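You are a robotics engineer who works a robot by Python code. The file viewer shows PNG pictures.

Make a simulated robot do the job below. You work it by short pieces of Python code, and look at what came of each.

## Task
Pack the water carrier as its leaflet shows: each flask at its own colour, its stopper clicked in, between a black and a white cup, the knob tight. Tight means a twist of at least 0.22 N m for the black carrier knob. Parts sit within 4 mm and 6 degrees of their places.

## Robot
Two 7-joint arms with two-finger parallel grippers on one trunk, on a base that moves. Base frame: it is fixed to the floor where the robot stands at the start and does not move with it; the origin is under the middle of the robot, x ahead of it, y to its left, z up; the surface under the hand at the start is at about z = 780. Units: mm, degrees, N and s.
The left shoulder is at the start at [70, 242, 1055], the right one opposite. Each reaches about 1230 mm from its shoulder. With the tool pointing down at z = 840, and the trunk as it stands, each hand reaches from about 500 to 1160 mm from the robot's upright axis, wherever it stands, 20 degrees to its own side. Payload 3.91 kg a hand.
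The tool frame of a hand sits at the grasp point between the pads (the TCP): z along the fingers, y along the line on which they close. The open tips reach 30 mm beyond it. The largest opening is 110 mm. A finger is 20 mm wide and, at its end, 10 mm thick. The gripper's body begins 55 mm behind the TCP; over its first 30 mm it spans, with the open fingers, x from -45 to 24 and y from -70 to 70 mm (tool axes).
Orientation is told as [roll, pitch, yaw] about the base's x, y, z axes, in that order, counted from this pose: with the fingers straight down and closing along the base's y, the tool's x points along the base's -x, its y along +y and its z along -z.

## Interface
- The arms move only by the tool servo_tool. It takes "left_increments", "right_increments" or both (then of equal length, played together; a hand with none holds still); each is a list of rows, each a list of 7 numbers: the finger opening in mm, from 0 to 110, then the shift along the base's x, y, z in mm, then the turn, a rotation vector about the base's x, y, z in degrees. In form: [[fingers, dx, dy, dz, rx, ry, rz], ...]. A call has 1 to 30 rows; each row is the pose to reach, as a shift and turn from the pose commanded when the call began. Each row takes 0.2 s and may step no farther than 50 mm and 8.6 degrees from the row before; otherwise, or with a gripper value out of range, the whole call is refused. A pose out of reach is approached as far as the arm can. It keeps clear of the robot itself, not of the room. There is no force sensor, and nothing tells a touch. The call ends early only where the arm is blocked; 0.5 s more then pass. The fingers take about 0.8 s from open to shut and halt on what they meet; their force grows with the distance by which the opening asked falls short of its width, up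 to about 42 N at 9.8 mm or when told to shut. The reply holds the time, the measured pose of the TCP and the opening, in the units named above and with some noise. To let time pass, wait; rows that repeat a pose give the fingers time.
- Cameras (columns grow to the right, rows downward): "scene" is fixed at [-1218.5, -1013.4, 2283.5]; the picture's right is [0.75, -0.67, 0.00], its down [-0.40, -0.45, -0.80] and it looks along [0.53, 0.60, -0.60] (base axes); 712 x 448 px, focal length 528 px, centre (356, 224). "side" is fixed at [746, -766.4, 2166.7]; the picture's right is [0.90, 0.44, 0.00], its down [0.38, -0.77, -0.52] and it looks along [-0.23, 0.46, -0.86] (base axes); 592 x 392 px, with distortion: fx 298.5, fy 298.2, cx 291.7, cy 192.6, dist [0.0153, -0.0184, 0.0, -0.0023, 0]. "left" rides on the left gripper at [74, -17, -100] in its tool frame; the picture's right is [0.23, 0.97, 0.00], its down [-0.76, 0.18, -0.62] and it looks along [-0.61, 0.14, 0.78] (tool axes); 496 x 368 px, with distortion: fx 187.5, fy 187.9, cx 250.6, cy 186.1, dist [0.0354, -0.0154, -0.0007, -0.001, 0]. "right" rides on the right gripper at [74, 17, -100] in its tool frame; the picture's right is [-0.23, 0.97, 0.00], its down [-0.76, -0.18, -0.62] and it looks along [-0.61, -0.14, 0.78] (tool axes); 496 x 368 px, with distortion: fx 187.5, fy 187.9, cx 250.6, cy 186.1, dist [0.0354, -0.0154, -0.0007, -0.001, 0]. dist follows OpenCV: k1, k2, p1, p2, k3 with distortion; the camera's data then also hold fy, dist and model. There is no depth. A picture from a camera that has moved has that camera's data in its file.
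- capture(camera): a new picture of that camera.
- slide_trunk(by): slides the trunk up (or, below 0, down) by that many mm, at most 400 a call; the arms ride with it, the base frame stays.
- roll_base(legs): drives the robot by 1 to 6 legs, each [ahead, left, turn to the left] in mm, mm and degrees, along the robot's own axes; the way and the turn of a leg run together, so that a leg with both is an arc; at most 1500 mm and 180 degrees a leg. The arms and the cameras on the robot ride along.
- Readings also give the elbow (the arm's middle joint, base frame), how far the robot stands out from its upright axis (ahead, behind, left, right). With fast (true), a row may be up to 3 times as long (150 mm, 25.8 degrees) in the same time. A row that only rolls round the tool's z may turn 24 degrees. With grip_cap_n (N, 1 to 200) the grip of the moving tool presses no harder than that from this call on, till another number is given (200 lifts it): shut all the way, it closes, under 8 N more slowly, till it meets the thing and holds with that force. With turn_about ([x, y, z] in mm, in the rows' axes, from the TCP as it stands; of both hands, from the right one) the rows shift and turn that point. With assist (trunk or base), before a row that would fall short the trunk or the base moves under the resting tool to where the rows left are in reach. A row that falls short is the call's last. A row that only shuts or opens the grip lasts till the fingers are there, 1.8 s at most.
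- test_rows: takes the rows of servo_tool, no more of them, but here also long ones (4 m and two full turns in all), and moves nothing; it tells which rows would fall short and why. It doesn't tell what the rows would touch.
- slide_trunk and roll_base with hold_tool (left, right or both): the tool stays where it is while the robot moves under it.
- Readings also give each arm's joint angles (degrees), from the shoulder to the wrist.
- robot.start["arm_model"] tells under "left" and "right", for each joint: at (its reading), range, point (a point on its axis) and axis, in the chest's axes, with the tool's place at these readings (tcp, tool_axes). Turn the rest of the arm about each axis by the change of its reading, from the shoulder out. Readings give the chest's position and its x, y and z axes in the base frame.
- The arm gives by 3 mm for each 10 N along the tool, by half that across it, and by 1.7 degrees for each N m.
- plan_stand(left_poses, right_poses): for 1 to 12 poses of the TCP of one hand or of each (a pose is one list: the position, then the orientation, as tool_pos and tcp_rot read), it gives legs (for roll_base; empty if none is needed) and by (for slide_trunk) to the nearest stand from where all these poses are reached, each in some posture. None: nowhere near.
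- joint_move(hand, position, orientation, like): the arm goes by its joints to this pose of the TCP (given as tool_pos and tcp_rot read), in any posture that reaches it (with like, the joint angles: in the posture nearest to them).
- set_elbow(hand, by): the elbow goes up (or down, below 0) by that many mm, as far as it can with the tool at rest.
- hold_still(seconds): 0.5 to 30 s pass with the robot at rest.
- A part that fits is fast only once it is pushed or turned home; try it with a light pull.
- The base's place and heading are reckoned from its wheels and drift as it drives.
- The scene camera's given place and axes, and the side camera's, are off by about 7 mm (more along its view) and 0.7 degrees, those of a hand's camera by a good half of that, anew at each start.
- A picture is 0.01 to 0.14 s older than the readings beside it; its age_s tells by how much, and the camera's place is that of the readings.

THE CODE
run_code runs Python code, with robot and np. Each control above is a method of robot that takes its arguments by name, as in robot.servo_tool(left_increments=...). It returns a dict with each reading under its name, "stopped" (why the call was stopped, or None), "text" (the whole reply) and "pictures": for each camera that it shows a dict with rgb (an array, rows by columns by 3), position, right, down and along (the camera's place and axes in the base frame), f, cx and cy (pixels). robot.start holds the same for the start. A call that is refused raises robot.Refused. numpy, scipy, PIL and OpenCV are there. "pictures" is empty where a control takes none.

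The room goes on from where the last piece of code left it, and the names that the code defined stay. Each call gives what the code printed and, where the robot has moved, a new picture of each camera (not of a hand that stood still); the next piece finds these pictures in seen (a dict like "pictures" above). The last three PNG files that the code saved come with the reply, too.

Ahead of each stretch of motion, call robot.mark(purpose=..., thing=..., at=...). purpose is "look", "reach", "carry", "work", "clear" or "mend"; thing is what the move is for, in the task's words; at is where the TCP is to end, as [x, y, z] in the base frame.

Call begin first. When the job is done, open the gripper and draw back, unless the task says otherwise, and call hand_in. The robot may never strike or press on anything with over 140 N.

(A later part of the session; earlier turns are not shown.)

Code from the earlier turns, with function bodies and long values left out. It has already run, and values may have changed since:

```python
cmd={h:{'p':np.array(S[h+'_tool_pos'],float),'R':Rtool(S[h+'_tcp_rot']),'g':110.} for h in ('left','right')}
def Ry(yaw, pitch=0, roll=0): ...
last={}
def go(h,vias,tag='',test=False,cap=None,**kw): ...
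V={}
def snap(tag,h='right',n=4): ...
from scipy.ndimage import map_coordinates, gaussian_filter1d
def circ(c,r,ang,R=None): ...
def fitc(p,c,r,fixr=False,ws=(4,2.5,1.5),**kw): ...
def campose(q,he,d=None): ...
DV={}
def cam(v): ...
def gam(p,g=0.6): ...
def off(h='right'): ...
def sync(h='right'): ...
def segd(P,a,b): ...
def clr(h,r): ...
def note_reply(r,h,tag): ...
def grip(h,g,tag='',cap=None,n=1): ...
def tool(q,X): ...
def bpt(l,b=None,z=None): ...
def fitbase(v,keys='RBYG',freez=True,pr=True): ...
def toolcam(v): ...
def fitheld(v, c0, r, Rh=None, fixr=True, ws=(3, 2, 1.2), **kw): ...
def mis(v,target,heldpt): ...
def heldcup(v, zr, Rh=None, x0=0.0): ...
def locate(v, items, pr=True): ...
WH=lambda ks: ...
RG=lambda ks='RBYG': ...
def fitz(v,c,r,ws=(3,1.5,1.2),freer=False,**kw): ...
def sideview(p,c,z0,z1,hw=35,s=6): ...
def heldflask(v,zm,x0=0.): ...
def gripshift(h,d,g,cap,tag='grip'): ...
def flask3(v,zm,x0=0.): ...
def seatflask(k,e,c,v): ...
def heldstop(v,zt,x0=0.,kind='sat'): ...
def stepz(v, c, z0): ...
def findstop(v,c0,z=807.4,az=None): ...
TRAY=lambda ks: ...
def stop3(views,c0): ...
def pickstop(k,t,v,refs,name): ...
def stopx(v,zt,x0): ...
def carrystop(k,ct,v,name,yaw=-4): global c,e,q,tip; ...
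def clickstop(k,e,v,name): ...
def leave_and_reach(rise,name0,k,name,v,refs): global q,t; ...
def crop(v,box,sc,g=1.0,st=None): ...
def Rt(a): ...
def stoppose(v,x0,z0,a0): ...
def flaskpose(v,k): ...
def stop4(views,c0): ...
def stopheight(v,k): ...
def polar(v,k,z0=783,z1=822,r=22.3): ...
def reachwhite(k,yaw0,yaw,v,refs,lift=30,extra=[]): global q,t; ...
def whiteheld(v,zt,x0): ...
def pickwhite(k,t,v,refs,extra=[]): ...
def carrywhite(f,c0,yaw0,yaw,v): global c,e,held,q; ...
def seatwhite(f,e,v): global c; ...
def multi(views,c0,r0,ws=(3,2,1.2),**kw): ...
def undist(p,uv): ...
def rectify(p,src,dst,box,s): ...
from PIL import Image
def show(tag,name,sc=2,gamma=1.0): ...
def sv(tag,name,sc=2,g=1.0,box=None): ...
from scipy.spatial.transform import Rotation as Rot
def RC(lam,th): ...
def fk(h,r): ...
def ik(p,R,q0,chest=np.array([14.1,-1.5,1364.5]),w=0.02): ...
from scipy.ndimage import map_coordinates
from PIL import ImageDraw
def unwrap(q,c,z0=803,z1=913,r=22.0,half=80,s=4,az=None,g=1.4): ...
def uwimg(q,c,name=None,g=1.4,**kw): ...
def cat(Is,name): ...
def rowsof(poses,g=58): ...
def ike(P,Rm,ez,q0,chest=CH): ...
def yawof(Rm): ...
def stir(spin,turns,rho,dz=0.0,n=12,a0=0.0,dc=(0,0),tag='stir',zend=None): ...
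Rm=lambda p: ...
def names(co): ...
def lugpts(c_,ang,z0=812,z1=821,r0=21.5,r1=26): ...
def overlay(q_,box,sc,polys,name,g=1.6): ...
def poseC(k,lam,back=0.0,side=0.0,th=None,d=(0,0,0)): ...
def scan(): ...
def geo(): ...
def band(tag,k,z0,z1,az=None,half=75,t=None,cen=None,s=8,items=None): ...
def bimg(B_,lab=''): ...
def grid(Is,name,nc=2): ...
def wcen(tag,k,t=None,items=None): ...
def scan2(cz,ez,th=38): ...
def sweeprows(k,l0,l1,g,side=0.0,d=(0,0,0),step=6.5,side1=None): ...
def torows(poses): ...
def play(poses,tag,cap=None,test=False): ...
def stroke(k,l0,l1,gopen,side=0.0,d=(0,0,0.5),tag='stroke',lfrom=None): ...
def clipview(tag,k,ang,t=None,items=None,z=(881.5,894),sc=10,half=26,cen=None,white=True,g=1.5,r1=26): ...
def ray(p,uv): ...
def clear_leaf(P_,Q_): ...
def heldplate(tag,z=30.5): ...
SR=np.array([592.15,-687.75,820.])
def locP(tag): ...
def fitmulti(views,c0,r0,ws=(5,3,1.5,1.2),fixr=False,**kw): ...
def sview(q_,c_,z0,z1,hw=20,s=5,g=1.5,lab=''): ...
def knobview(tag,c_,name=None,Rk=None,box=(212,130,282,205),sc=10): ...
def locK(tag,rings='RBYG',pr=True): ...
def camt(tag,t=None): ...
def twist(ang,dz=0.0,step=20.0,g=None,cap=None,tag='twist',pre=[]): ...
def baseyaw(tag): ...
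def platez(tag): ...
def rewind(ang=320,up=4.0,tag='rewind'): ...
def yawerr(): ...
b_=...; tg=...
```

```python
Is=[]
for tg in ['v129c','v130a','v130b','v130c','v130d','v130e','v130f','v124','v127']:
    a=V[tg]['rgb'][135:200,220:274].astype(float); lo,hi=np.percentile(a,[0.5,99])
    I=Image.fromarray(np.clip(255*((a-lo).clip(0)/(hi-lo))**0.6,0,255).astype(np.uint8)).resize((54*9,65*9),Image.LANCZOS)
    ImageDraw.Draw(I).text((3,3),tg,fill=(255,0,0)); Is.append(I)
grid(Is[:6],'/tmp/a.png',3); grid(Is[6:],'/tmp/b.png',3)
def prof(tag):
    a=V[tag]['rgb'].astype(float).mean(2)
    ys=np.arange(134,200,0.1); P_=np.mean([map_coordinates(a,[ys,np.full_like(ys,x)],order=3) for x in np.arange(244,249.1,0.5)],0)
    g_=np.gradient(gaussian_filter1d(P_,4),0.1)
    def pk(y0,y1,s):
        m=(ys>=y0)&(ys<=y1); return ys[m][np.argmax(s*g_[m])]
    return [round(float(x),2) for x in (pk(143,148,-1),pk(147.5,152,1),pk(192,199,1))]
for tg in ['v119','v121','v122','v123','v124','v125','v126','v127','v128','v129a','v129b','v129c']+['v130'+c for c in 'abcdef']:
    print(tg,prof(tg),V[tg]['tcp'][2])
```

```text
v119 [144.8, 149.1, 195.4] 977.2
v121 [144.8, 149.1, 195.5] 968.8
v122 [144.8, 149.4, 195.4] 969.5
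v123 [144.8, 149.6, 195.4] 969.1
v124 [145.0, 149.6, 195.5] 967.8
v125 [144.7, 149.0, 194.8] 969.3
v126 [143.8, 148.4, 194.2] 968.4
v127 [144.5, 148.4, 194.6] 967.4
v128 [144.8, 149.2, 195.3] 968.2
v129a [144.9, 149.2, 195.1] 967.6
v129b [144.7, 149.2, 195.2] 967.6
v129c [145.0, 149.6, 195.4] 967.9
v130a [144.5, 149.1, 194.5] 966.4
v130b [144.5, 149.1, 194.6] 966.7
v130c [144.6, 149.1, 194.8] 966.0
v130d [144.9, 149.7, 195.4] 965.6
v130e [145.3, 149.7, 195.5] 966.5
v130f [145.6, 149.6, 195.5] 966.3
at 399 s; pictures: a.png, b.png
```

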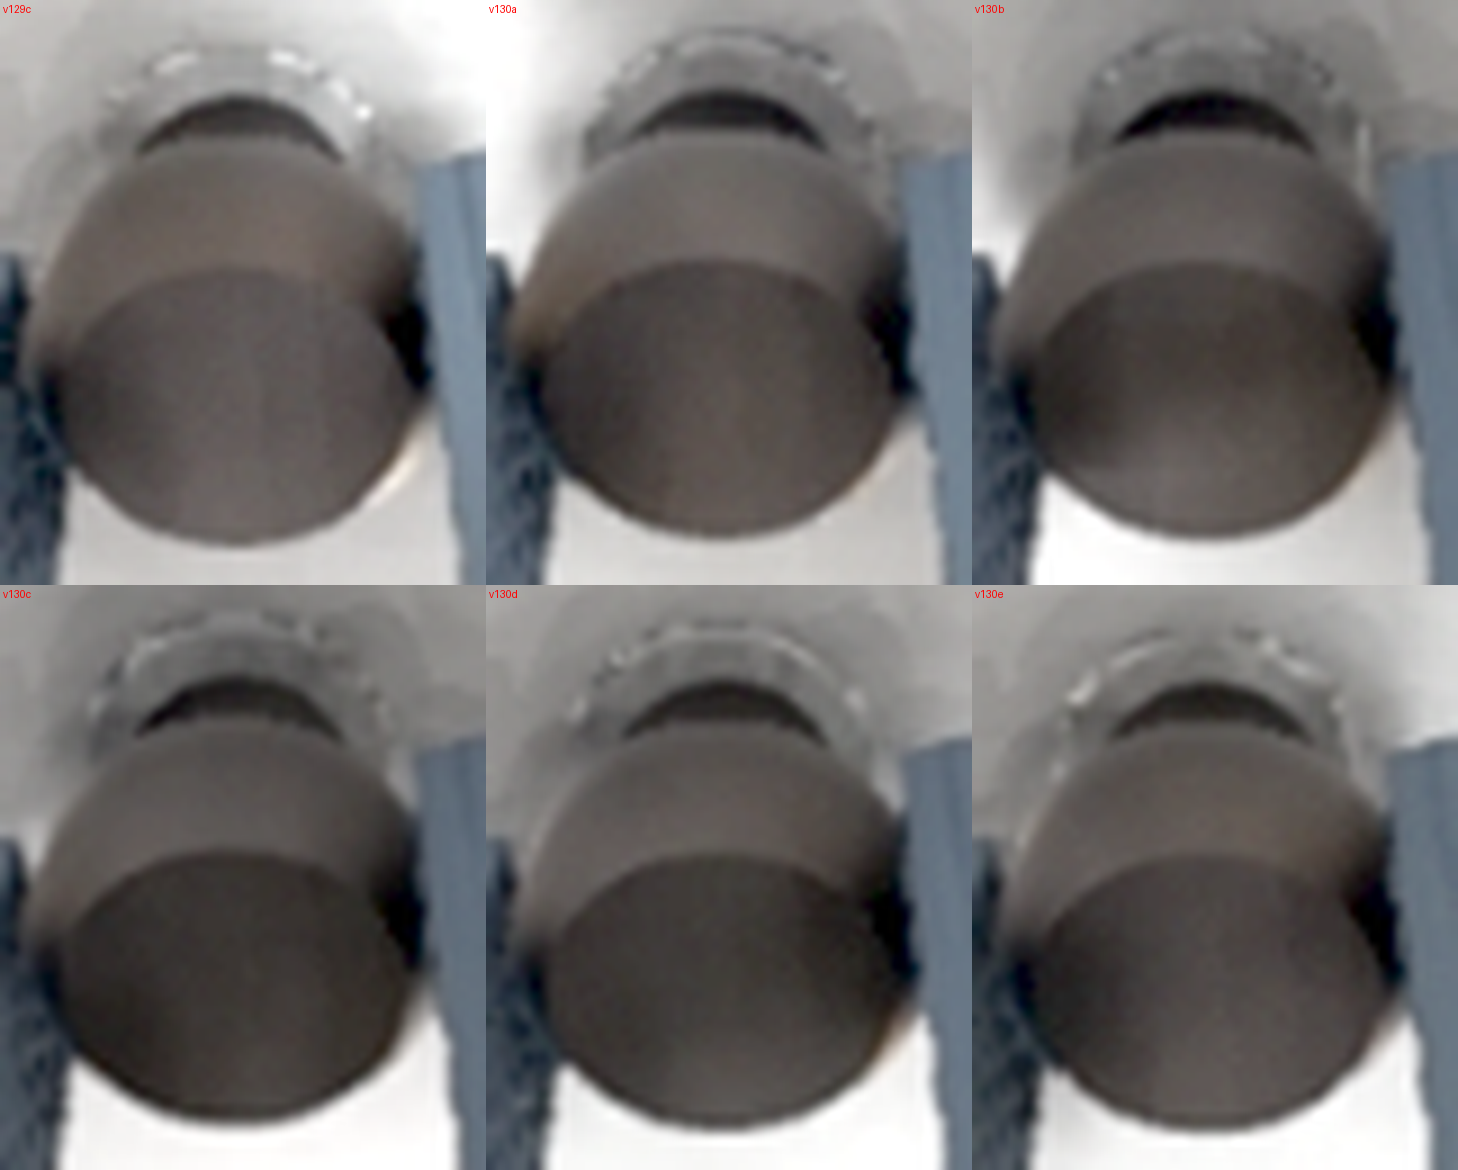

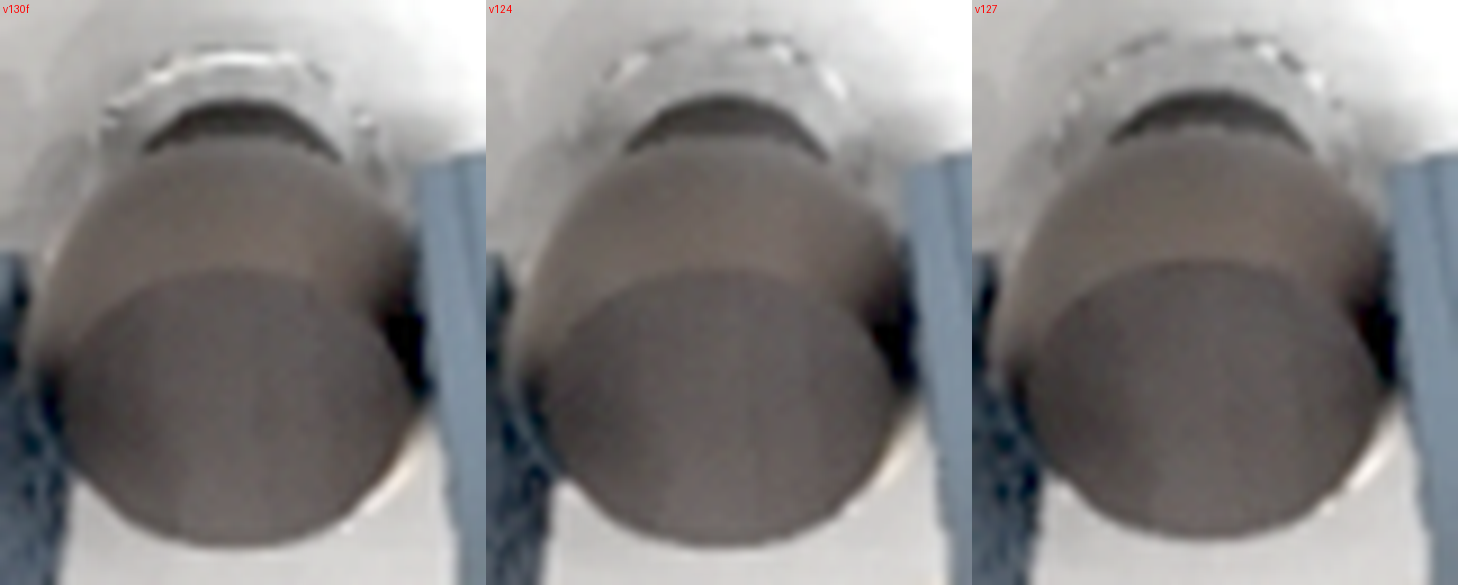

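```python
rewind(ang=300,up=3.2)
snap('v131'); platez('v131'); print(prof('v131'))
grip('right',0,'regrip',cap=18)
snap('v131g'); p0_=prof('v131g'); print(p0_)
for i_,(a_,dz_) in enumerate([(-75,-3.6),(-75,-0.3),(-75,-0.3),(-75,-0.3)]):
    twist(a_,dz=dz_,step=19)
    tg='v132'+'abcdef'[i_]; snap(tg); b_=baseyaw(tg); platez(tg); pf=prof(tg); print(pf)
    if abs(b_[3])>2 or yawerr()>0.55 or pf[2]-p0_[2]>1.8: print('resistance',yawerr()); break
knobview(tg,[0.6,-0.1,12.5],'/tmp/b.png',box=(212,115,282,205),sc=9)
```

```text
rewind t 403.0 pos [ 619.8 -603.2  965.9] err [ 1.6  1.5 -0.8] rot [0.3, 0.2, -11.8] rerr [0.3 0.1 0.2] w 45.8 J [  64   80  -89  104 -101   67 -142] elb [ 182 -771 1366] rod 305 chest 1419.8  
v131 plate in tool [ 8.800e-01 -1.000e-02  5.253e+01] 90 0.21
[143.7, 147.6, 193.9]
regrip t 404.4 pos [ 619.8 -603.1  966.1] err [ 1.6  1.6 -0.6] rot [0.2, 0.1, -11.8] rerr [0.2 0.1 0.2] w 32.6 J [  64   81  -89  105 -101   67 -142] elb [ 182 -771 1366] rod 305 chest 1419.8  
[143.6, 147.6, 193.8]
twist t 405.7 pos [ 617.7 -605.3  967.1] err [-0.4 -0.6  4. ] rot [0.0, 0.1, -87.0] rerr [0.1 0.  0. ] w 32.6 J [  62   81  -88  104 -102   67  -67] elb [ 183 -773 1364] rod 307 chest 1419.0  
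v132a base dx,dy,dz,dyaw [ 0.4   0.48  1.73 -0.26] [0, 25, 0, 0, 60, 0]
v132a plate in tool [ 1.71  0.18 52.39] 86 0.29
[143.6, 147.6, 193.8]
twist t 406.9 pos [ 615.8 -604.7  966.1] err [-2.4 -0.   3.3] rot [0.1, -0.2, -162.1] rerr [-0.2  0.2 -0.1] w 32.6 J [  62   80  -87  105 -102   67    8] elb [ 178 -770 1362] rod 305 chest 1418.6  
v132b base dx,dy,dz,dyaw [ 1.04 -0.35  0.06 -0.34] [0, 0, 29, 1, 60, 0]
v132b plate in tool [ 2.46  0.14 52.03] 95 0.2
[143.6, 148.3, 194.0]
twist t 408.2 pos [ 617.3 -601.9  965.3] err [-0.9  2.8  2.8] rot [0.4, -0.2, 123.5] rerr [-0.1  0.4  0.5] w 33.0 J [  59   80  -84  104 -102   68   83] elb [ 181 -768 1358] rod 303 chest 1422.0  
v132c base dx,dy,dz,dyaw [-0.18  1.09  2.22  0.28] [21, 0, 39, 0, 26, 60]
v132c plate in tool [ 0.95 -0.55 51.24] 86 0.16
[145.0, 149.6, 195.4]
twist t 409.5 pos [ 619.1 -603.2  962.2] err [1.  1.5 0. ] rot [0.2, -0.1, 48.6] rerr [0.2 0.1 0.6] w 33.4 J [  58   80  -83  104 -102   67  158] elb [ 179 -770 1357] rod 303 chest 1418.1  
v132d base dx,dy,dz,dyaw [ 2.07 -0.75 -1.55 -0.24] [30, 0, 21, 0, 6, 60]
v132d plate in tool [ 0.12 -0.74 48.68] 83 0.31
[146.6, 151.4, 198.2]
resistance 0.6001737713793162
at 410 s; pictures: scene, right, side, b.png
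```

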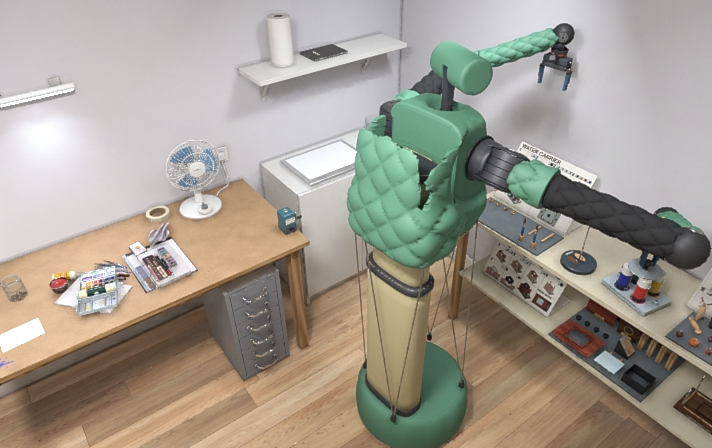

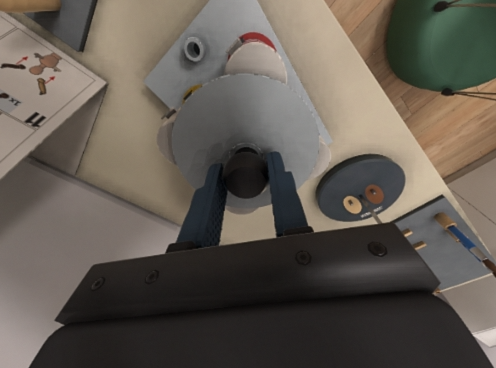

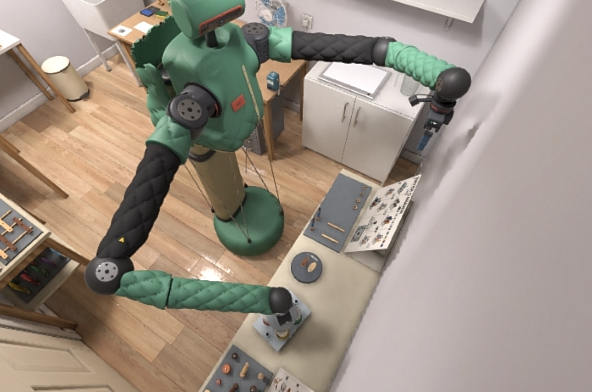

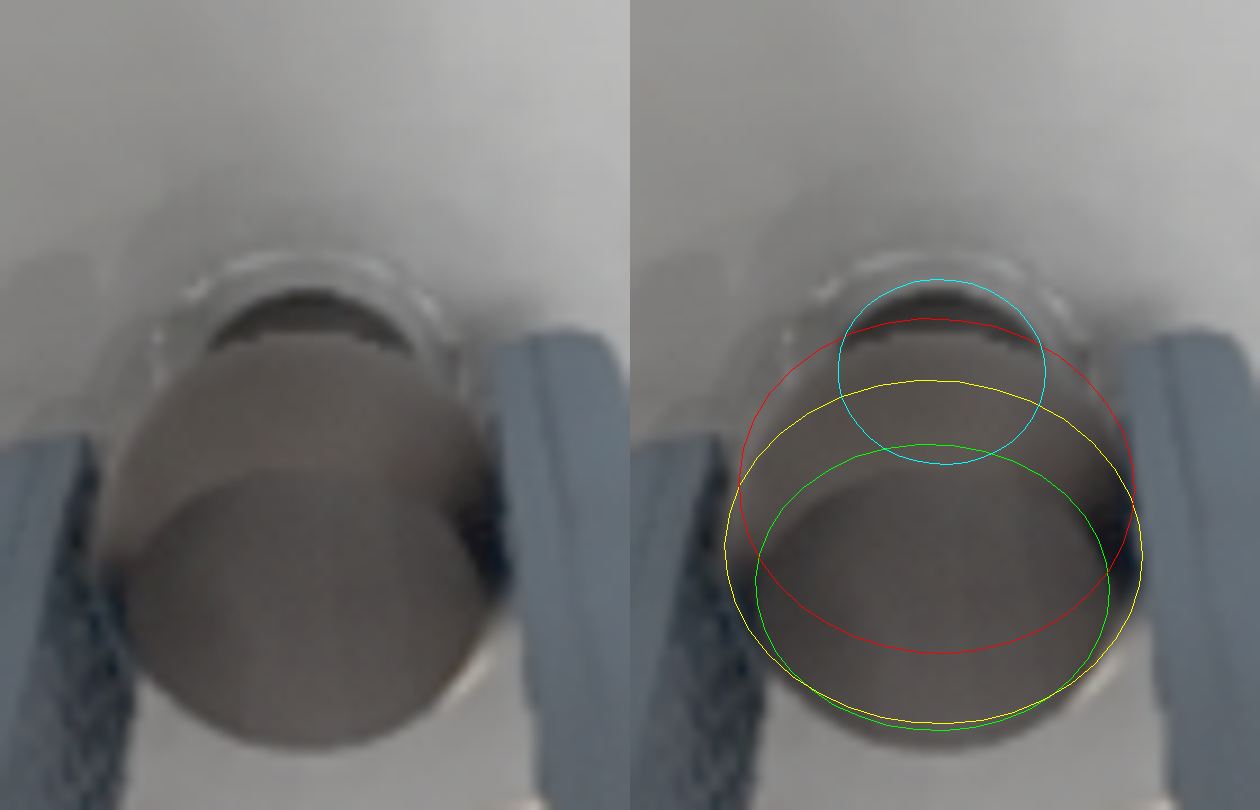

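```python
rows=[[0,0,0,0,0,0,0],[0,0,0,-1.0,0,0,0],[0,0,0,-3,0,0,0],[0,0,0,-3.5,0,0,-3],[0,0,0,-3.5,0,0,-6.5],[0,0,0,-3.5,0,0,-10]]
r=robot.servo_tool(right_increments=rows,grip_cap_n=30)
cmd['right']['p']=cmd['right']['p']+[0,0,-3.5]; cmd['right']['R']=Rot.from_euler('z',-10,degrees=True).as_matrix()@cmd['right']['R']
note_reply(r,'right','tight'); print(r['right_joint angles'],yawerr())
snap('v133'); baseyaw('v133'); platez('v133'); print(prof('v133'))
```

```text
tight t 411.0 pos [ 619.2 -603.8  960.7] err [1.1 0.9 2. ] rot [0.2, 0.0, 38.9] rerr [0.2 0.1 0.9] w 33.3 J [  58   80  -83  104 -102   67  167] elb [ 183 -769 1355] rod 301 chest 1418.9  
[57.9, 80.2, -82.9, 104.2, -102.0, 67.3, 167.1] 0.8999990861400579
v133 base dx,dy,dz,dyaw [ 1.66 -0.81 -0.95 -0.43] [35, 19, 0, 0, 0, 60]
v133 plate in tool [-4.00e-02 -3.60e-01  4.77e+01] 77 0.32
[147.3, 151.5, 198.6]
at 411 s; pictures: scene, right, side
```

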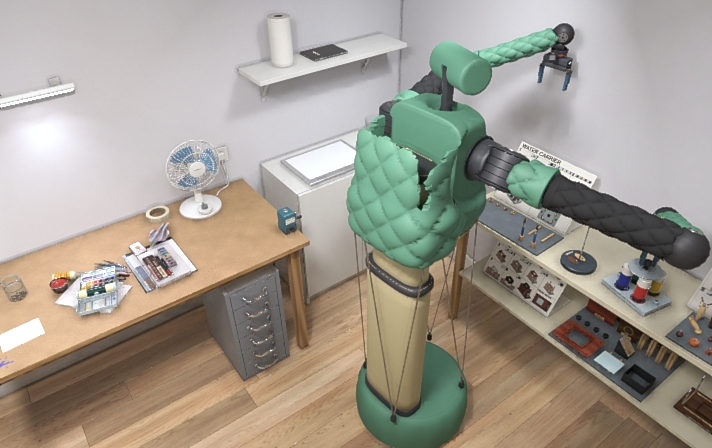

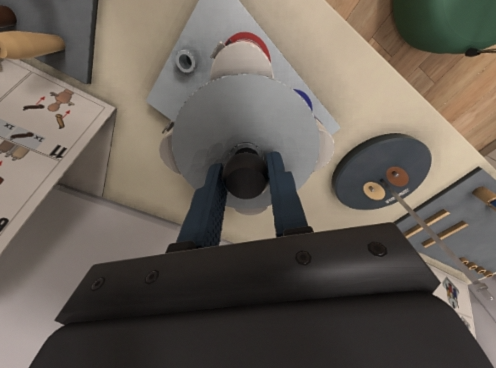

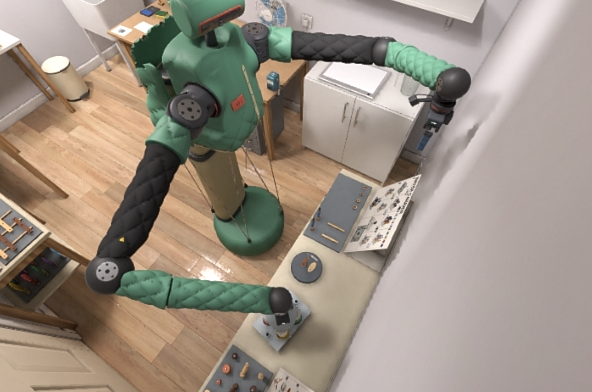

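```python
robot.mark(purpose='clear',thing='black carrier knob',at=[618,-603,1030])
pc=cmd['right']['p'].copy(); Qc=cmd['right']['R'].copy()
play([(pc+[0,0,2.0],Qc,0),(pc+[0,0,2.0],Qc,46)],'openK')
snap('v134'); platez('v134'); print(prof('v134'))
knobview('v134',[0.6,-0.1,9.0],'/tmp/b.png',box=(212,115,282,205),sc=9)
robot.mark(purpose='reach',thing='first brush',at=[561.5,-163.8,872])
BR2=np.array([561.6,-163.7]); BR1=np.array([565.3,-99.0])
pc=cmd['right']['p'].copy()
pth=[(pc+[0,0,45],None,44),(np.array([605,-540,1060.]),Ry(-305),34),(np.array([580,-340,1065.]),Ry(-280),28),(np.r_[BR2+[1,-25],1020],Ry(-268),27),(np.r_[BR2+[-1,-1.3],960],Ry(-265),27),(np.r_[BR2+[-1,-1.3],900],Ry(-265),27)]
go('right',pth,test=True)
```

```text
openK t 412.5 pos [ 619.3 -603.2  959.9] err [ 1.1  1.5 -0.8] rot [0.3, 0.1, 37.9] rerr [ 0.2  0.3 -0.1] w 46.4 J [  58   80  -83  104 -102   67  168] elb [ 183 -769 1355] rod 301 chest 1418.6  
v134 plate in tool [ 0.41 -0.44 45.56] 77 0.2
[147.9, 152.0, 199.0]
17 every row is in reach
at 413 s; pictures: scene, right, side, b.png
```

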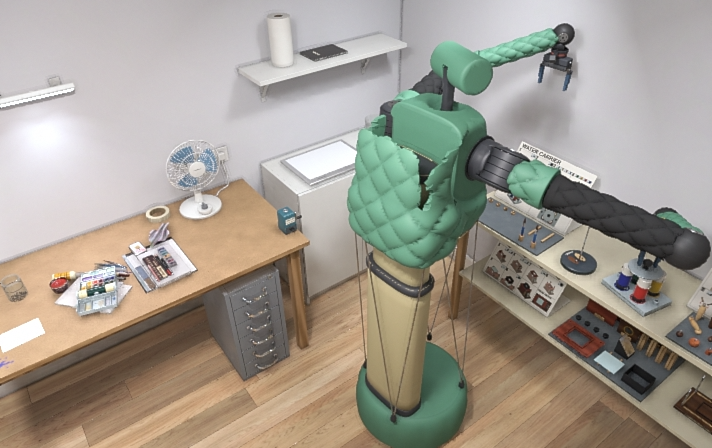

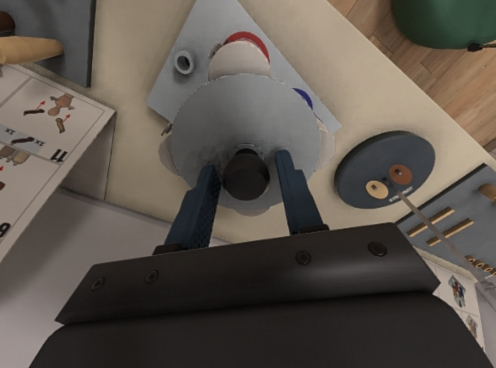

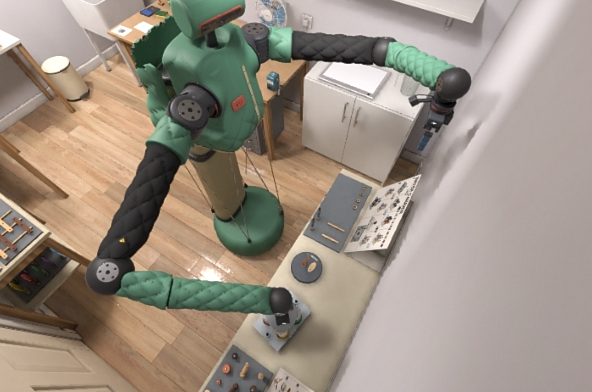

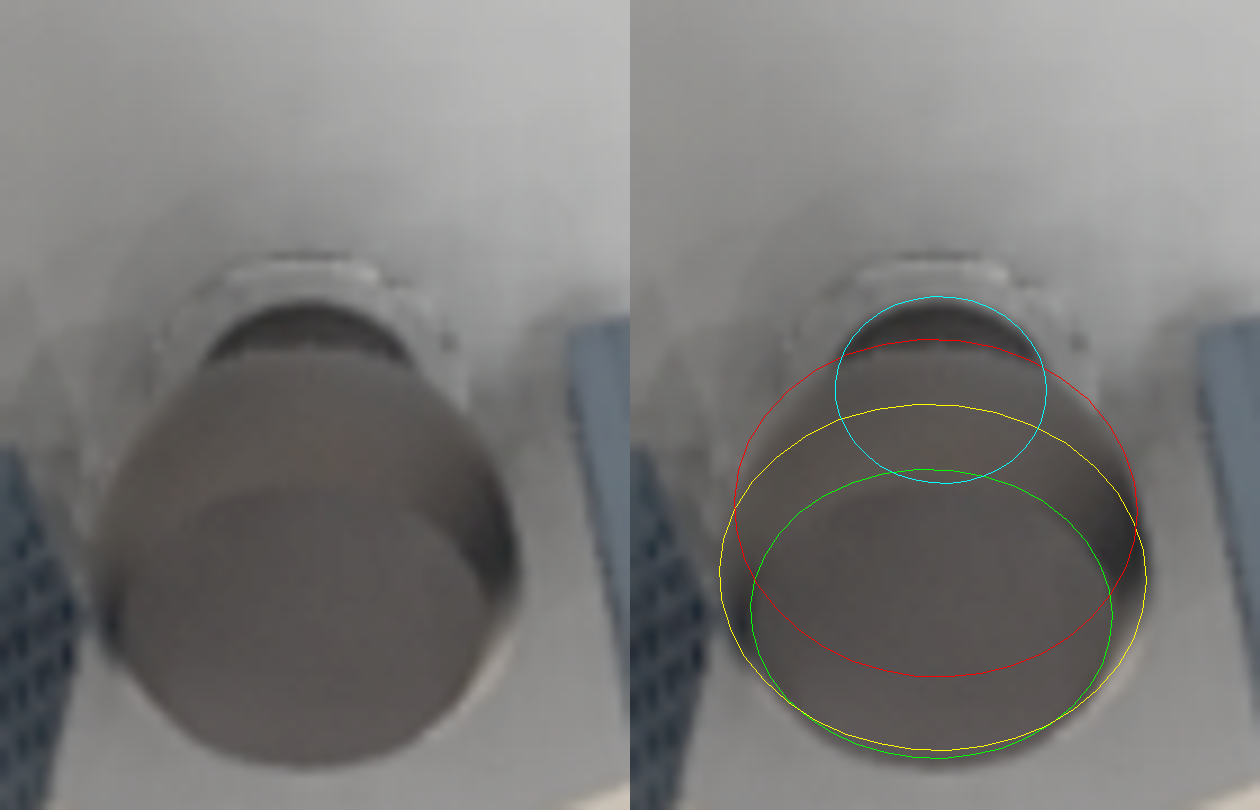

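```python
go('right',pth,'hoverBr2')
snap('v135'); DV.pop('v135',None)
q_=cam('v135')
c1,r1,_,rms=fitc(q_,np.r_[BR2,818.2],9.8,ws=(5,3,1.5),fixr=True); print(c1.round(2),rms, tool(V['v135'],c1[None]).round(2))
cat([sview(q_,BR2,780,930,s=6,lab='v135')[0],overlay(q_,(200,90,300,240),6,[(circ(c1,9.8,np.arange(0,361,10)),(0,255,0))],None,g=1.5)],'/tmp/a.png')
```

```text
hoverBr2 t 416.9 pos [ 562.1 -165.6  900.3] err [ 1.5 -0.6  0.3] rot [0.2, -0.1, 95.1] rerr [0.1 0.2 0.1] w 27.8 J [  57   49  -91  120 -123   79  160] elb [ 391 -624 1210] rod 181 chest 1420.6  
[ 562.78 -162.25  818.2 ] 0.42732643128139575 [[-3.13 -1.26 82.1 ]]
at 417 s; pictures: scene, right, side, a.png
```

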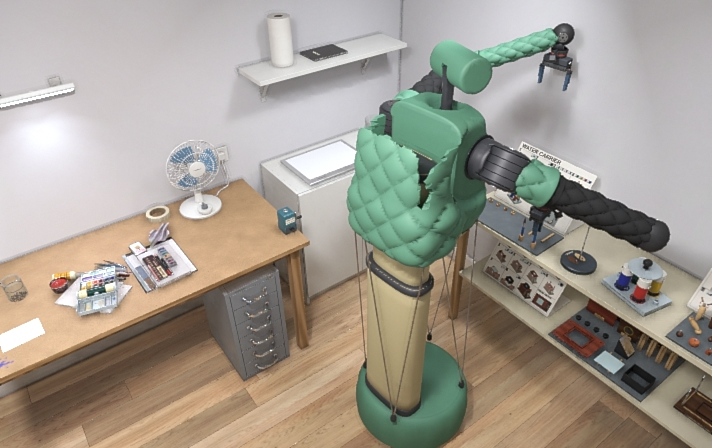

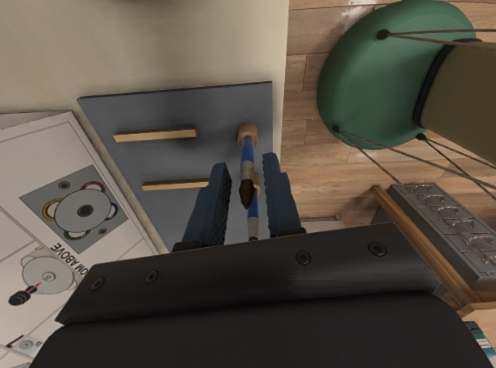

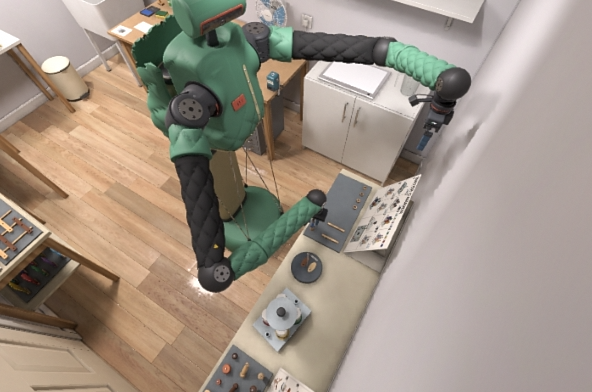

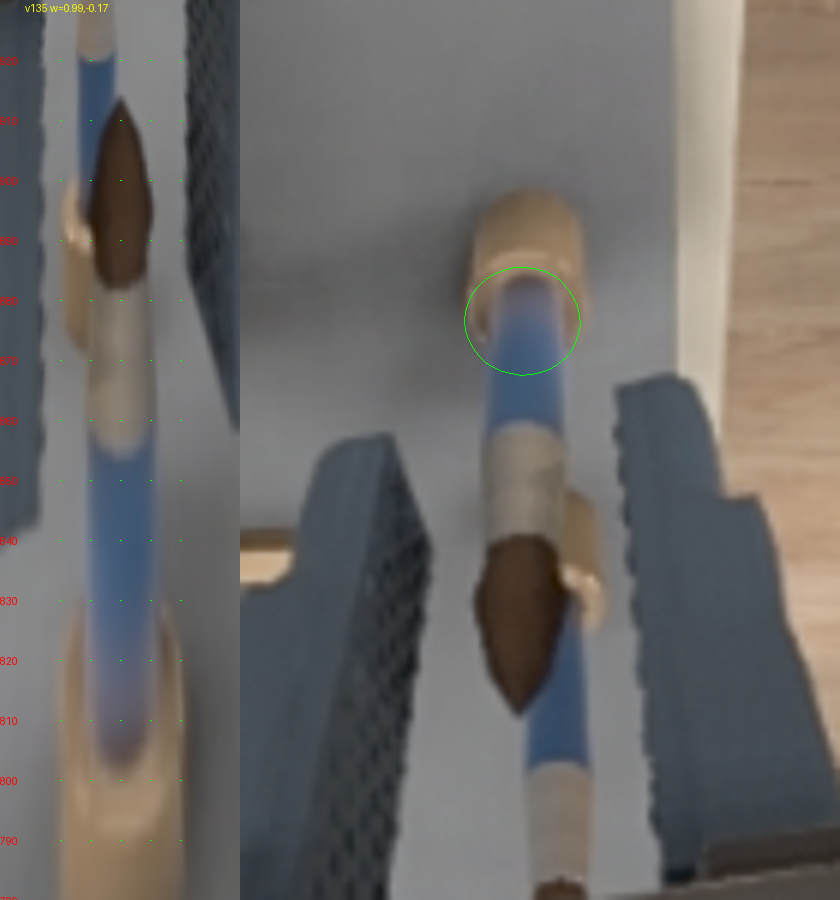

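```python
pc=cmd['right']['p'].copy()
go('right',[(np.r_[pc[:2]+[-0.2,0.9],872],None,22)],'downBr2')
snap('v136')
def brushview(tag,c_=(0,0),ztip=-43.0,name='/tmp/a.png',L=127.0):
    qt=toolcam(tag); A=np.arange(0,361,15); x,y=c_
    P=[(circ(np.array([x,y,ztip+49]),5.7,A),(255,255,0)),(circ(np.array([x,y,ztip+26]),4.7,A),(0,255,255)),(circ(np.array([x,y,ztip+L]),5.7,A),(255,0,0)),([[x-1,y,ztip],[x+1,y,ztip],[x,y,ztip],[x,y-1,ztip],[x,y+1,ztip]],(0,255,0))]
    cat([overlay(qt,(215,105,280,255),7,[],None,g=1.5),overlay(qt,(215,105,280,255),7,P,None,g=1.5)],name)
cb=tool(V['v136'],np.array([[561.7,-163.9,914.5]]))[0]; print(cb.round(2))
brushview('v136',cb[:2],cb[2])
```

```text
downBr2 t 417.7 pos [ 562.4 -164.1  871.7] err [ 2.   0.  -0.3] rot [0.3, -0.2, 95.1] rerr [0.2 0.3 0.1] w 21.6 J [  55   48  -91  118 -124   77  159] elb [ 388 -618 1198] rod 164 chest 1420.6  
[ -0.41   0.9  -42.79]
at 418 s; pictures: scene, right, side, a.png
```

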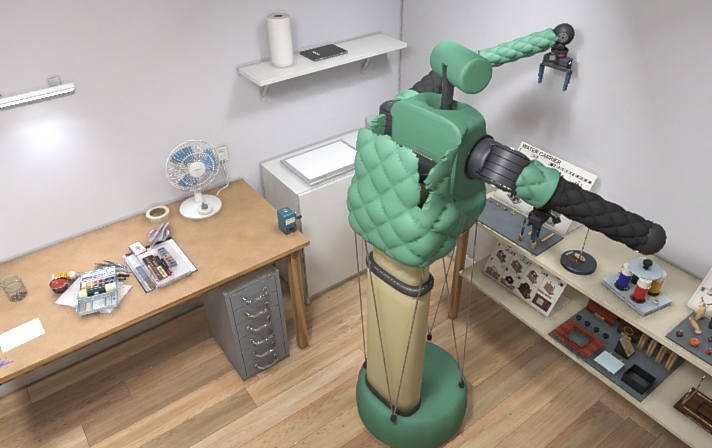

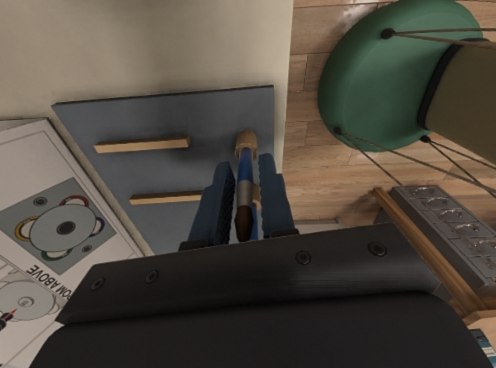

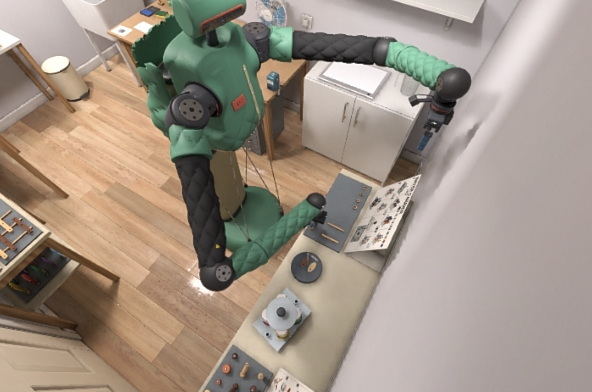

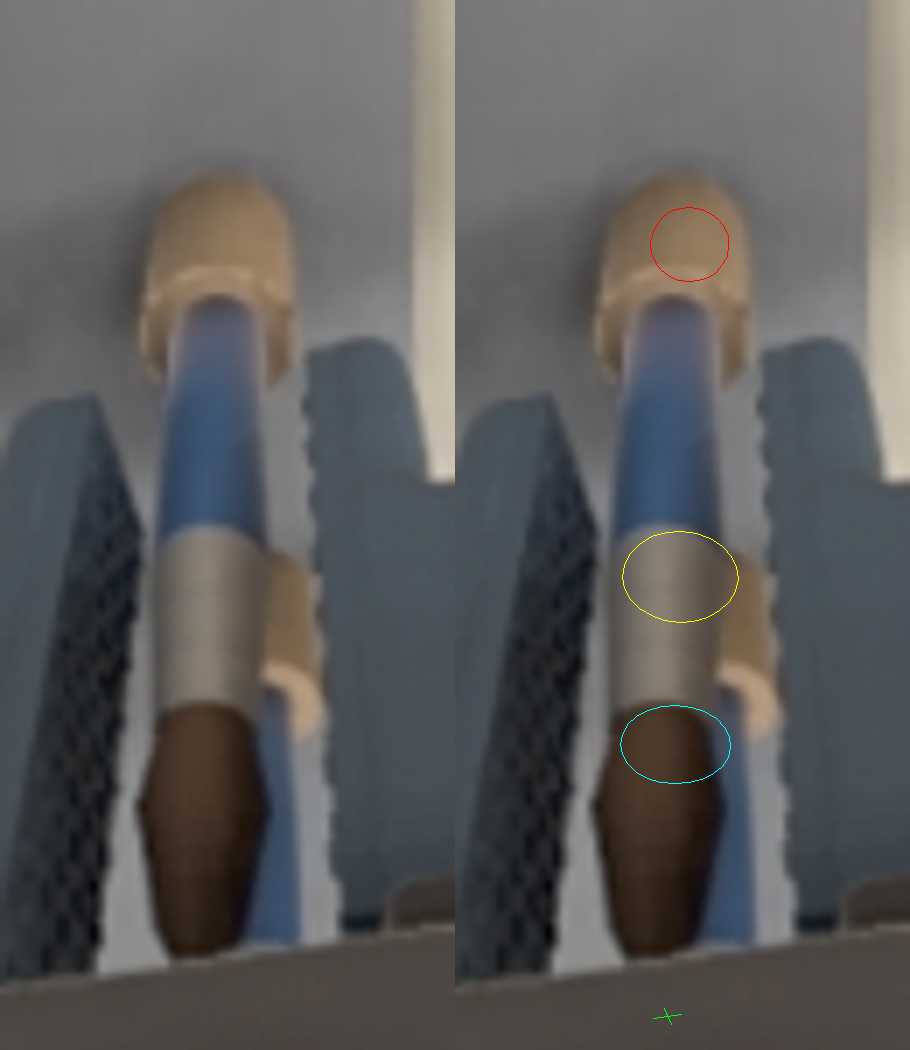

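```python
grip('right',0,'gripBr',cap=20)
assert 9<last['right'][2]<13
snap('v137')
robot.mark(purpose='carry',thing='first brush',at=[float(SR[0]),float(SR[1]),888])
pc=cmd['right']['p'].copy()
pth=[(pc+[0.5,0,25],None,None),(pc+[0.5,0,70],None,None),(np.array([562,-230,1085.]),Ry(-268),None),(np.array([570,-440,1105.]),Ry(-278),None),(np.r_[SR[:2]+[-6,15],1070],Ry(-286),None),(np.r_[SR[:2]+[-0.5,-1.5],1000],Ry(-286.5),None),(np.r_[SR[:2]+[-0.5,-1.5],925],Ry(-286.5),None)]
go('right',pth,'hoverSR')
snap('v138'); t138=locate('v138',RG('RY')+[(SR,6.33,dict(pol=1))])
brushview('v138',(0.2,0),-42.8,'/tmp/b.png')
sv('v138','/tmp/a.png',2.5,1.3)
```

```text
gripBr t 418.9 pos [ 562.4 -163.8  872.1] err [2.  0.3 0.1] rot [0.1, -0.1, 95.1] rerr [0.1 0.1 0.1] w 11.1 J [  55   48  -91  118 -125   78  159] elb [ 388 -618 1198] rod 165 chest 1420.6  
hoverSR t 424.1 pos [ 593.2 -688.4  920.7] err [ 1.6  0.9 -4.3] rot [0.0, 0.0, 73.5] rerr [ 0.  0. -0.] w 11.1 J [ 55  83 -85  98 -99  61 124] elb [ 157 -776 1366] rod 359 chest 1422.6  
v138 shift [-0.67  0.43  0.51] tcp [ 592.53 -687.97  921.21] n 130 139 0.19
at 424 s; pictures: scene, right, side, b.png, a.png
```

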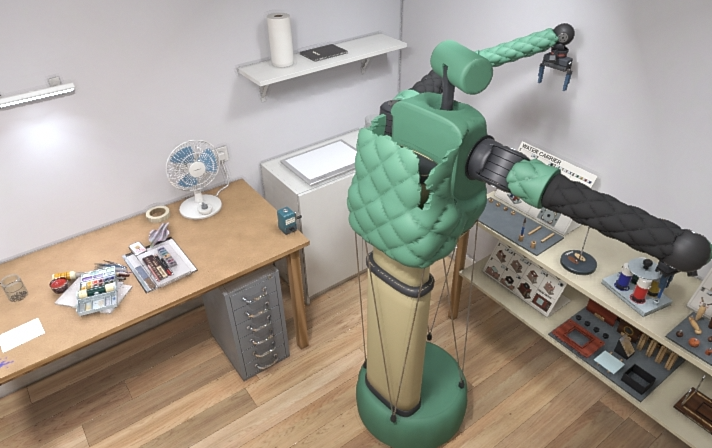

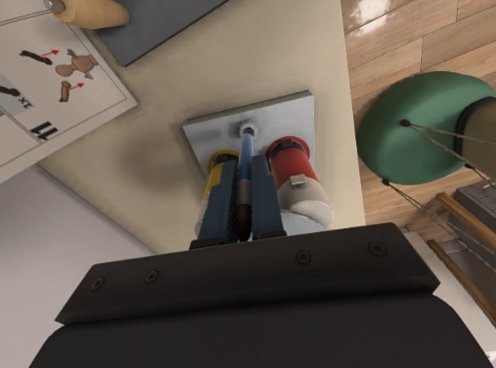

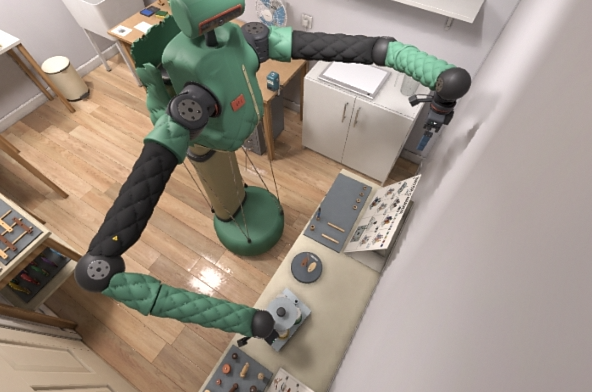

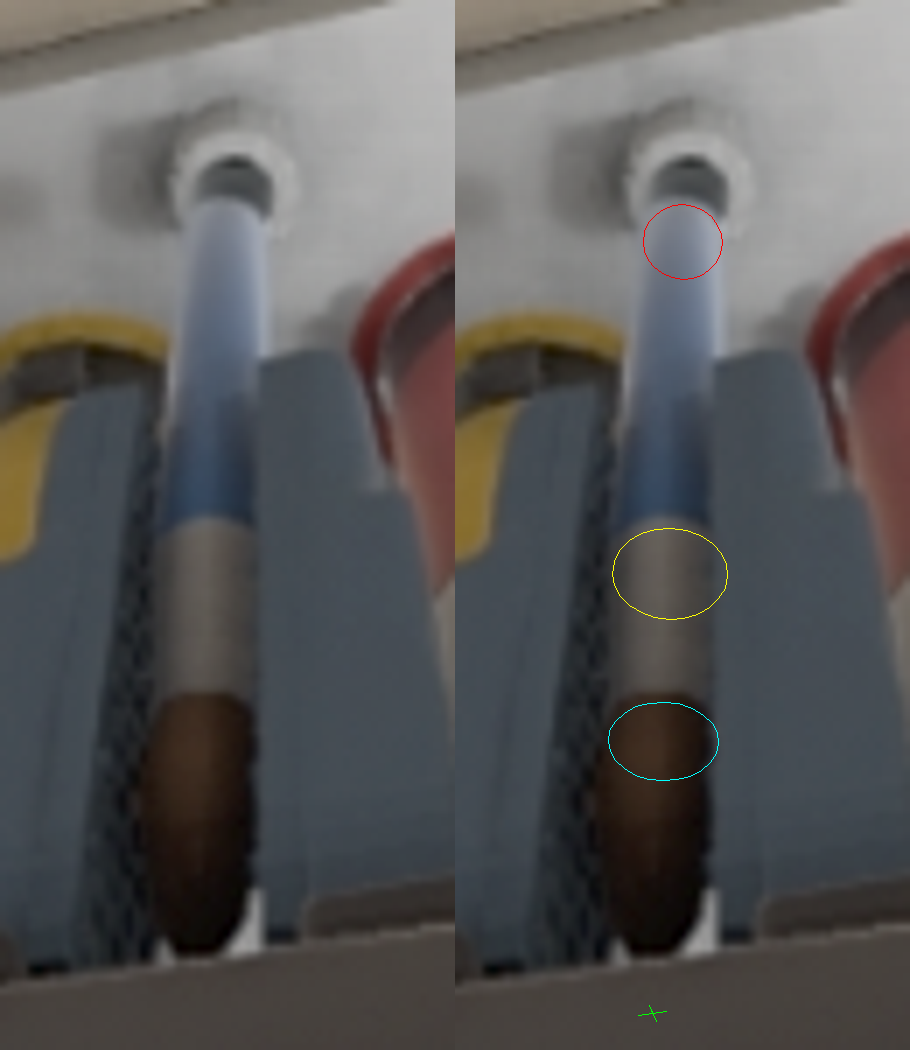

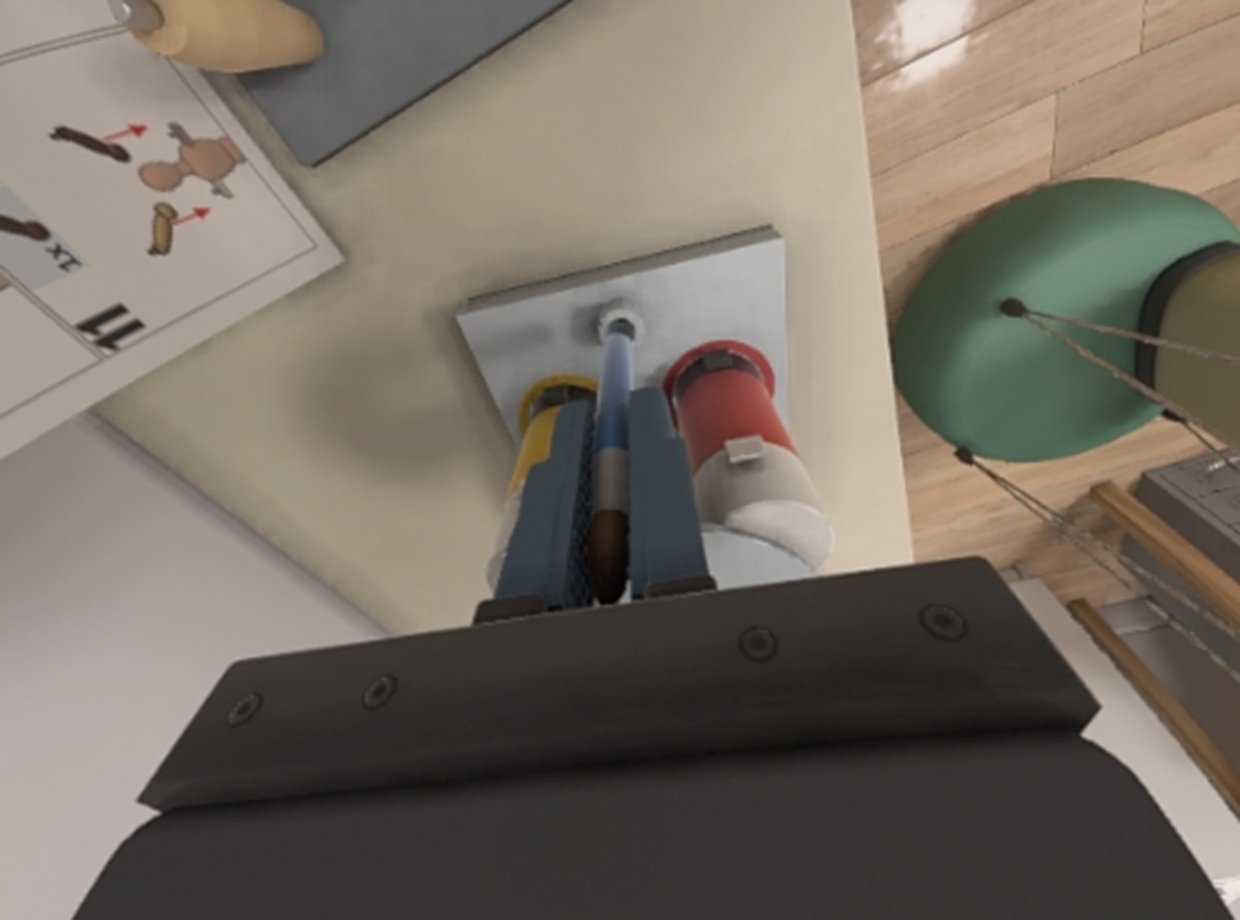

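```python
def sock(tag,S,hb,rings):
    DV.pop(tag,None)
    t1=locate(tag,RG(rings),pr=False); q_=cam(tag)
    c1,_,E_,rms=fitc(q_,S,6.33,fixr=True,ws=(3,2,1.2),pol=1)
    b=t1+V[tag]['R']@np.array(hb)
    print(tag,'tcp',t1.round(2),'read',V[tag]['tcp'].round(1),'socket fit-S',(c1-S).round(2),round(rms,2),'foot-S',(b-S).round(2))
    A=np.arange(0,361,10); qt=toolcam(tag)
    I1=overlay(q_,(230,112,266,156),16,[],None,g=1.2)
    I2=overlay(q_,(230,112,266,156),16,[(circ(S,6.33,A),(0,255,0)),(circ(S,10.3,A),(0,255,255)),(circ(b,5.7,A),(255,0,0))],None,g=1.2)
    cat([I1,I2],'/tmp/a.png'); return b-S
HB1=[1.2,-0.2,84.3]
sock('v138',SR,HB1,'RY')
pc=cmd['right']['p'].copy()
go('right',[(np.r_[pc[:2]+[-0.1,1.0],909.5],None,None)],'lowSR')
snap('v139'); sock('v139',SR,HB1,'RY')
```

```text
v138 tcp [ 592.34 -687.96  921.14] read [ 593.2 -688.4  920.7] socket fit-S [-0.5 -0.1  0. ] 0.13 foot-S [ 0.04 -1.41 16.84]
lowSR t 425.3 pos [ 592.9 -688.8  906.2] err [ 1.4 -0.5 -3.3] rot [0.0, 0.0, 73.5] rerr [ 0.  0. -0.] w 11.1 J [  54   82  -86   97 -100   60  124] elb [ 164 -774 1361] rod 354 chest 1422.6  
v139 tcp [ 592.06 -688.05  907.2 ] read [ 592.9 -688.8  906.2] socket fit-S [-0.81 -0.41  0.  ] 0.15 foot-S [-0.24 -1.51  2.9 ]
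at 425 s; pictures: scene, right, side, a.png
```

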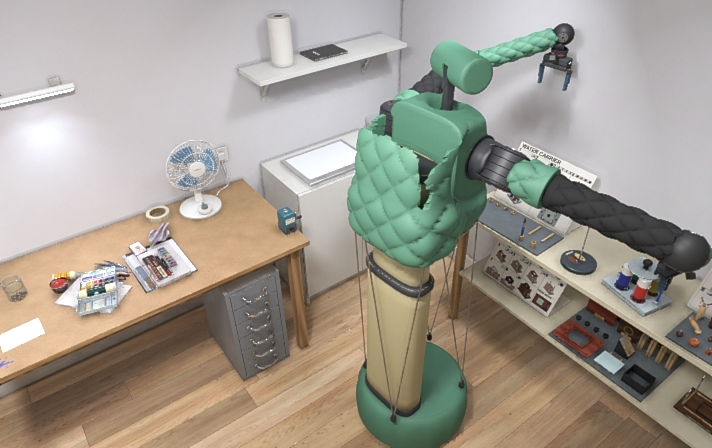

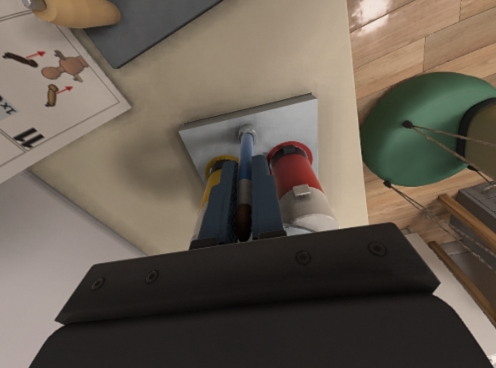

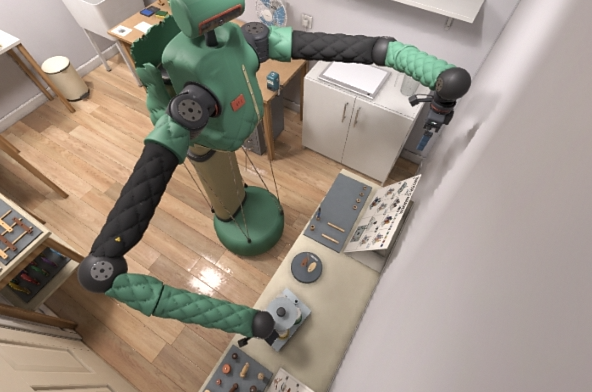

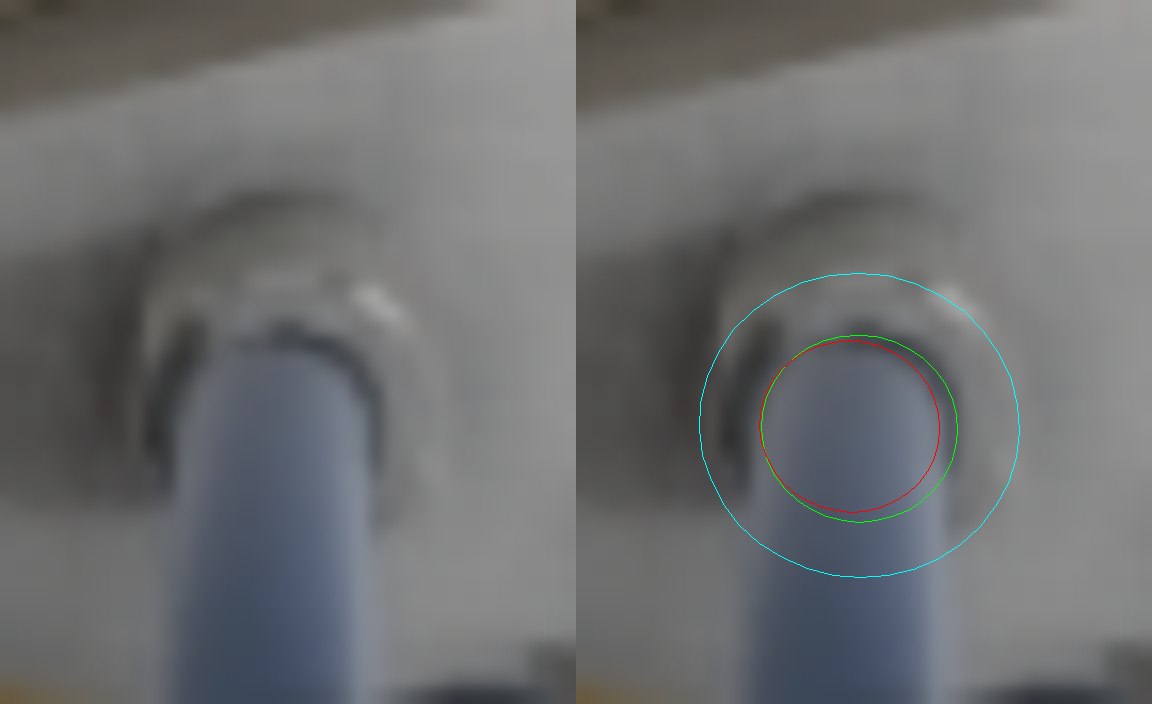

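```python
pc=cmd['right']['p'].copy(); Qc=cmd['right']['R'].copy()
d_=np.array([-0.7,0.5,0])
play([(pc+d_,Qc,0),(pc+d_+[0,0,-1.5],Qc,0),(pc+d_+[0,0,-4],Qc,0),(pc+d_+[0,0,-7],Qc,0)],'enterSR')
snap('v140'); sock('v140',SR,HB1,'RY')
brushview('v140',(1.2,-0.2),-42.8,'/tmp/b.png')
```

```text
enterSR t 426.5 pos [ 592.5 -687.9  902.6] err [ 1.7 -0.1  0.1] rot [0.0, 0.0, 73.5] rerr [ 0.  0. -0.] w 11.1 J [  54   82  -86   97 -100   59  124] elb [ 159 -771 1361] rod 350 chest 1422.6  
v140 tcp [ 590.96 -686.89  903.07] read [ 592.5 -687.9  902.6] socket fit-S [ 1.01 -2.25  0.  ] 0.27 foot-S [-1.34 -0.34 -1.23]
at 426 s; pictures: scene, right, side, a.png, b.png
```

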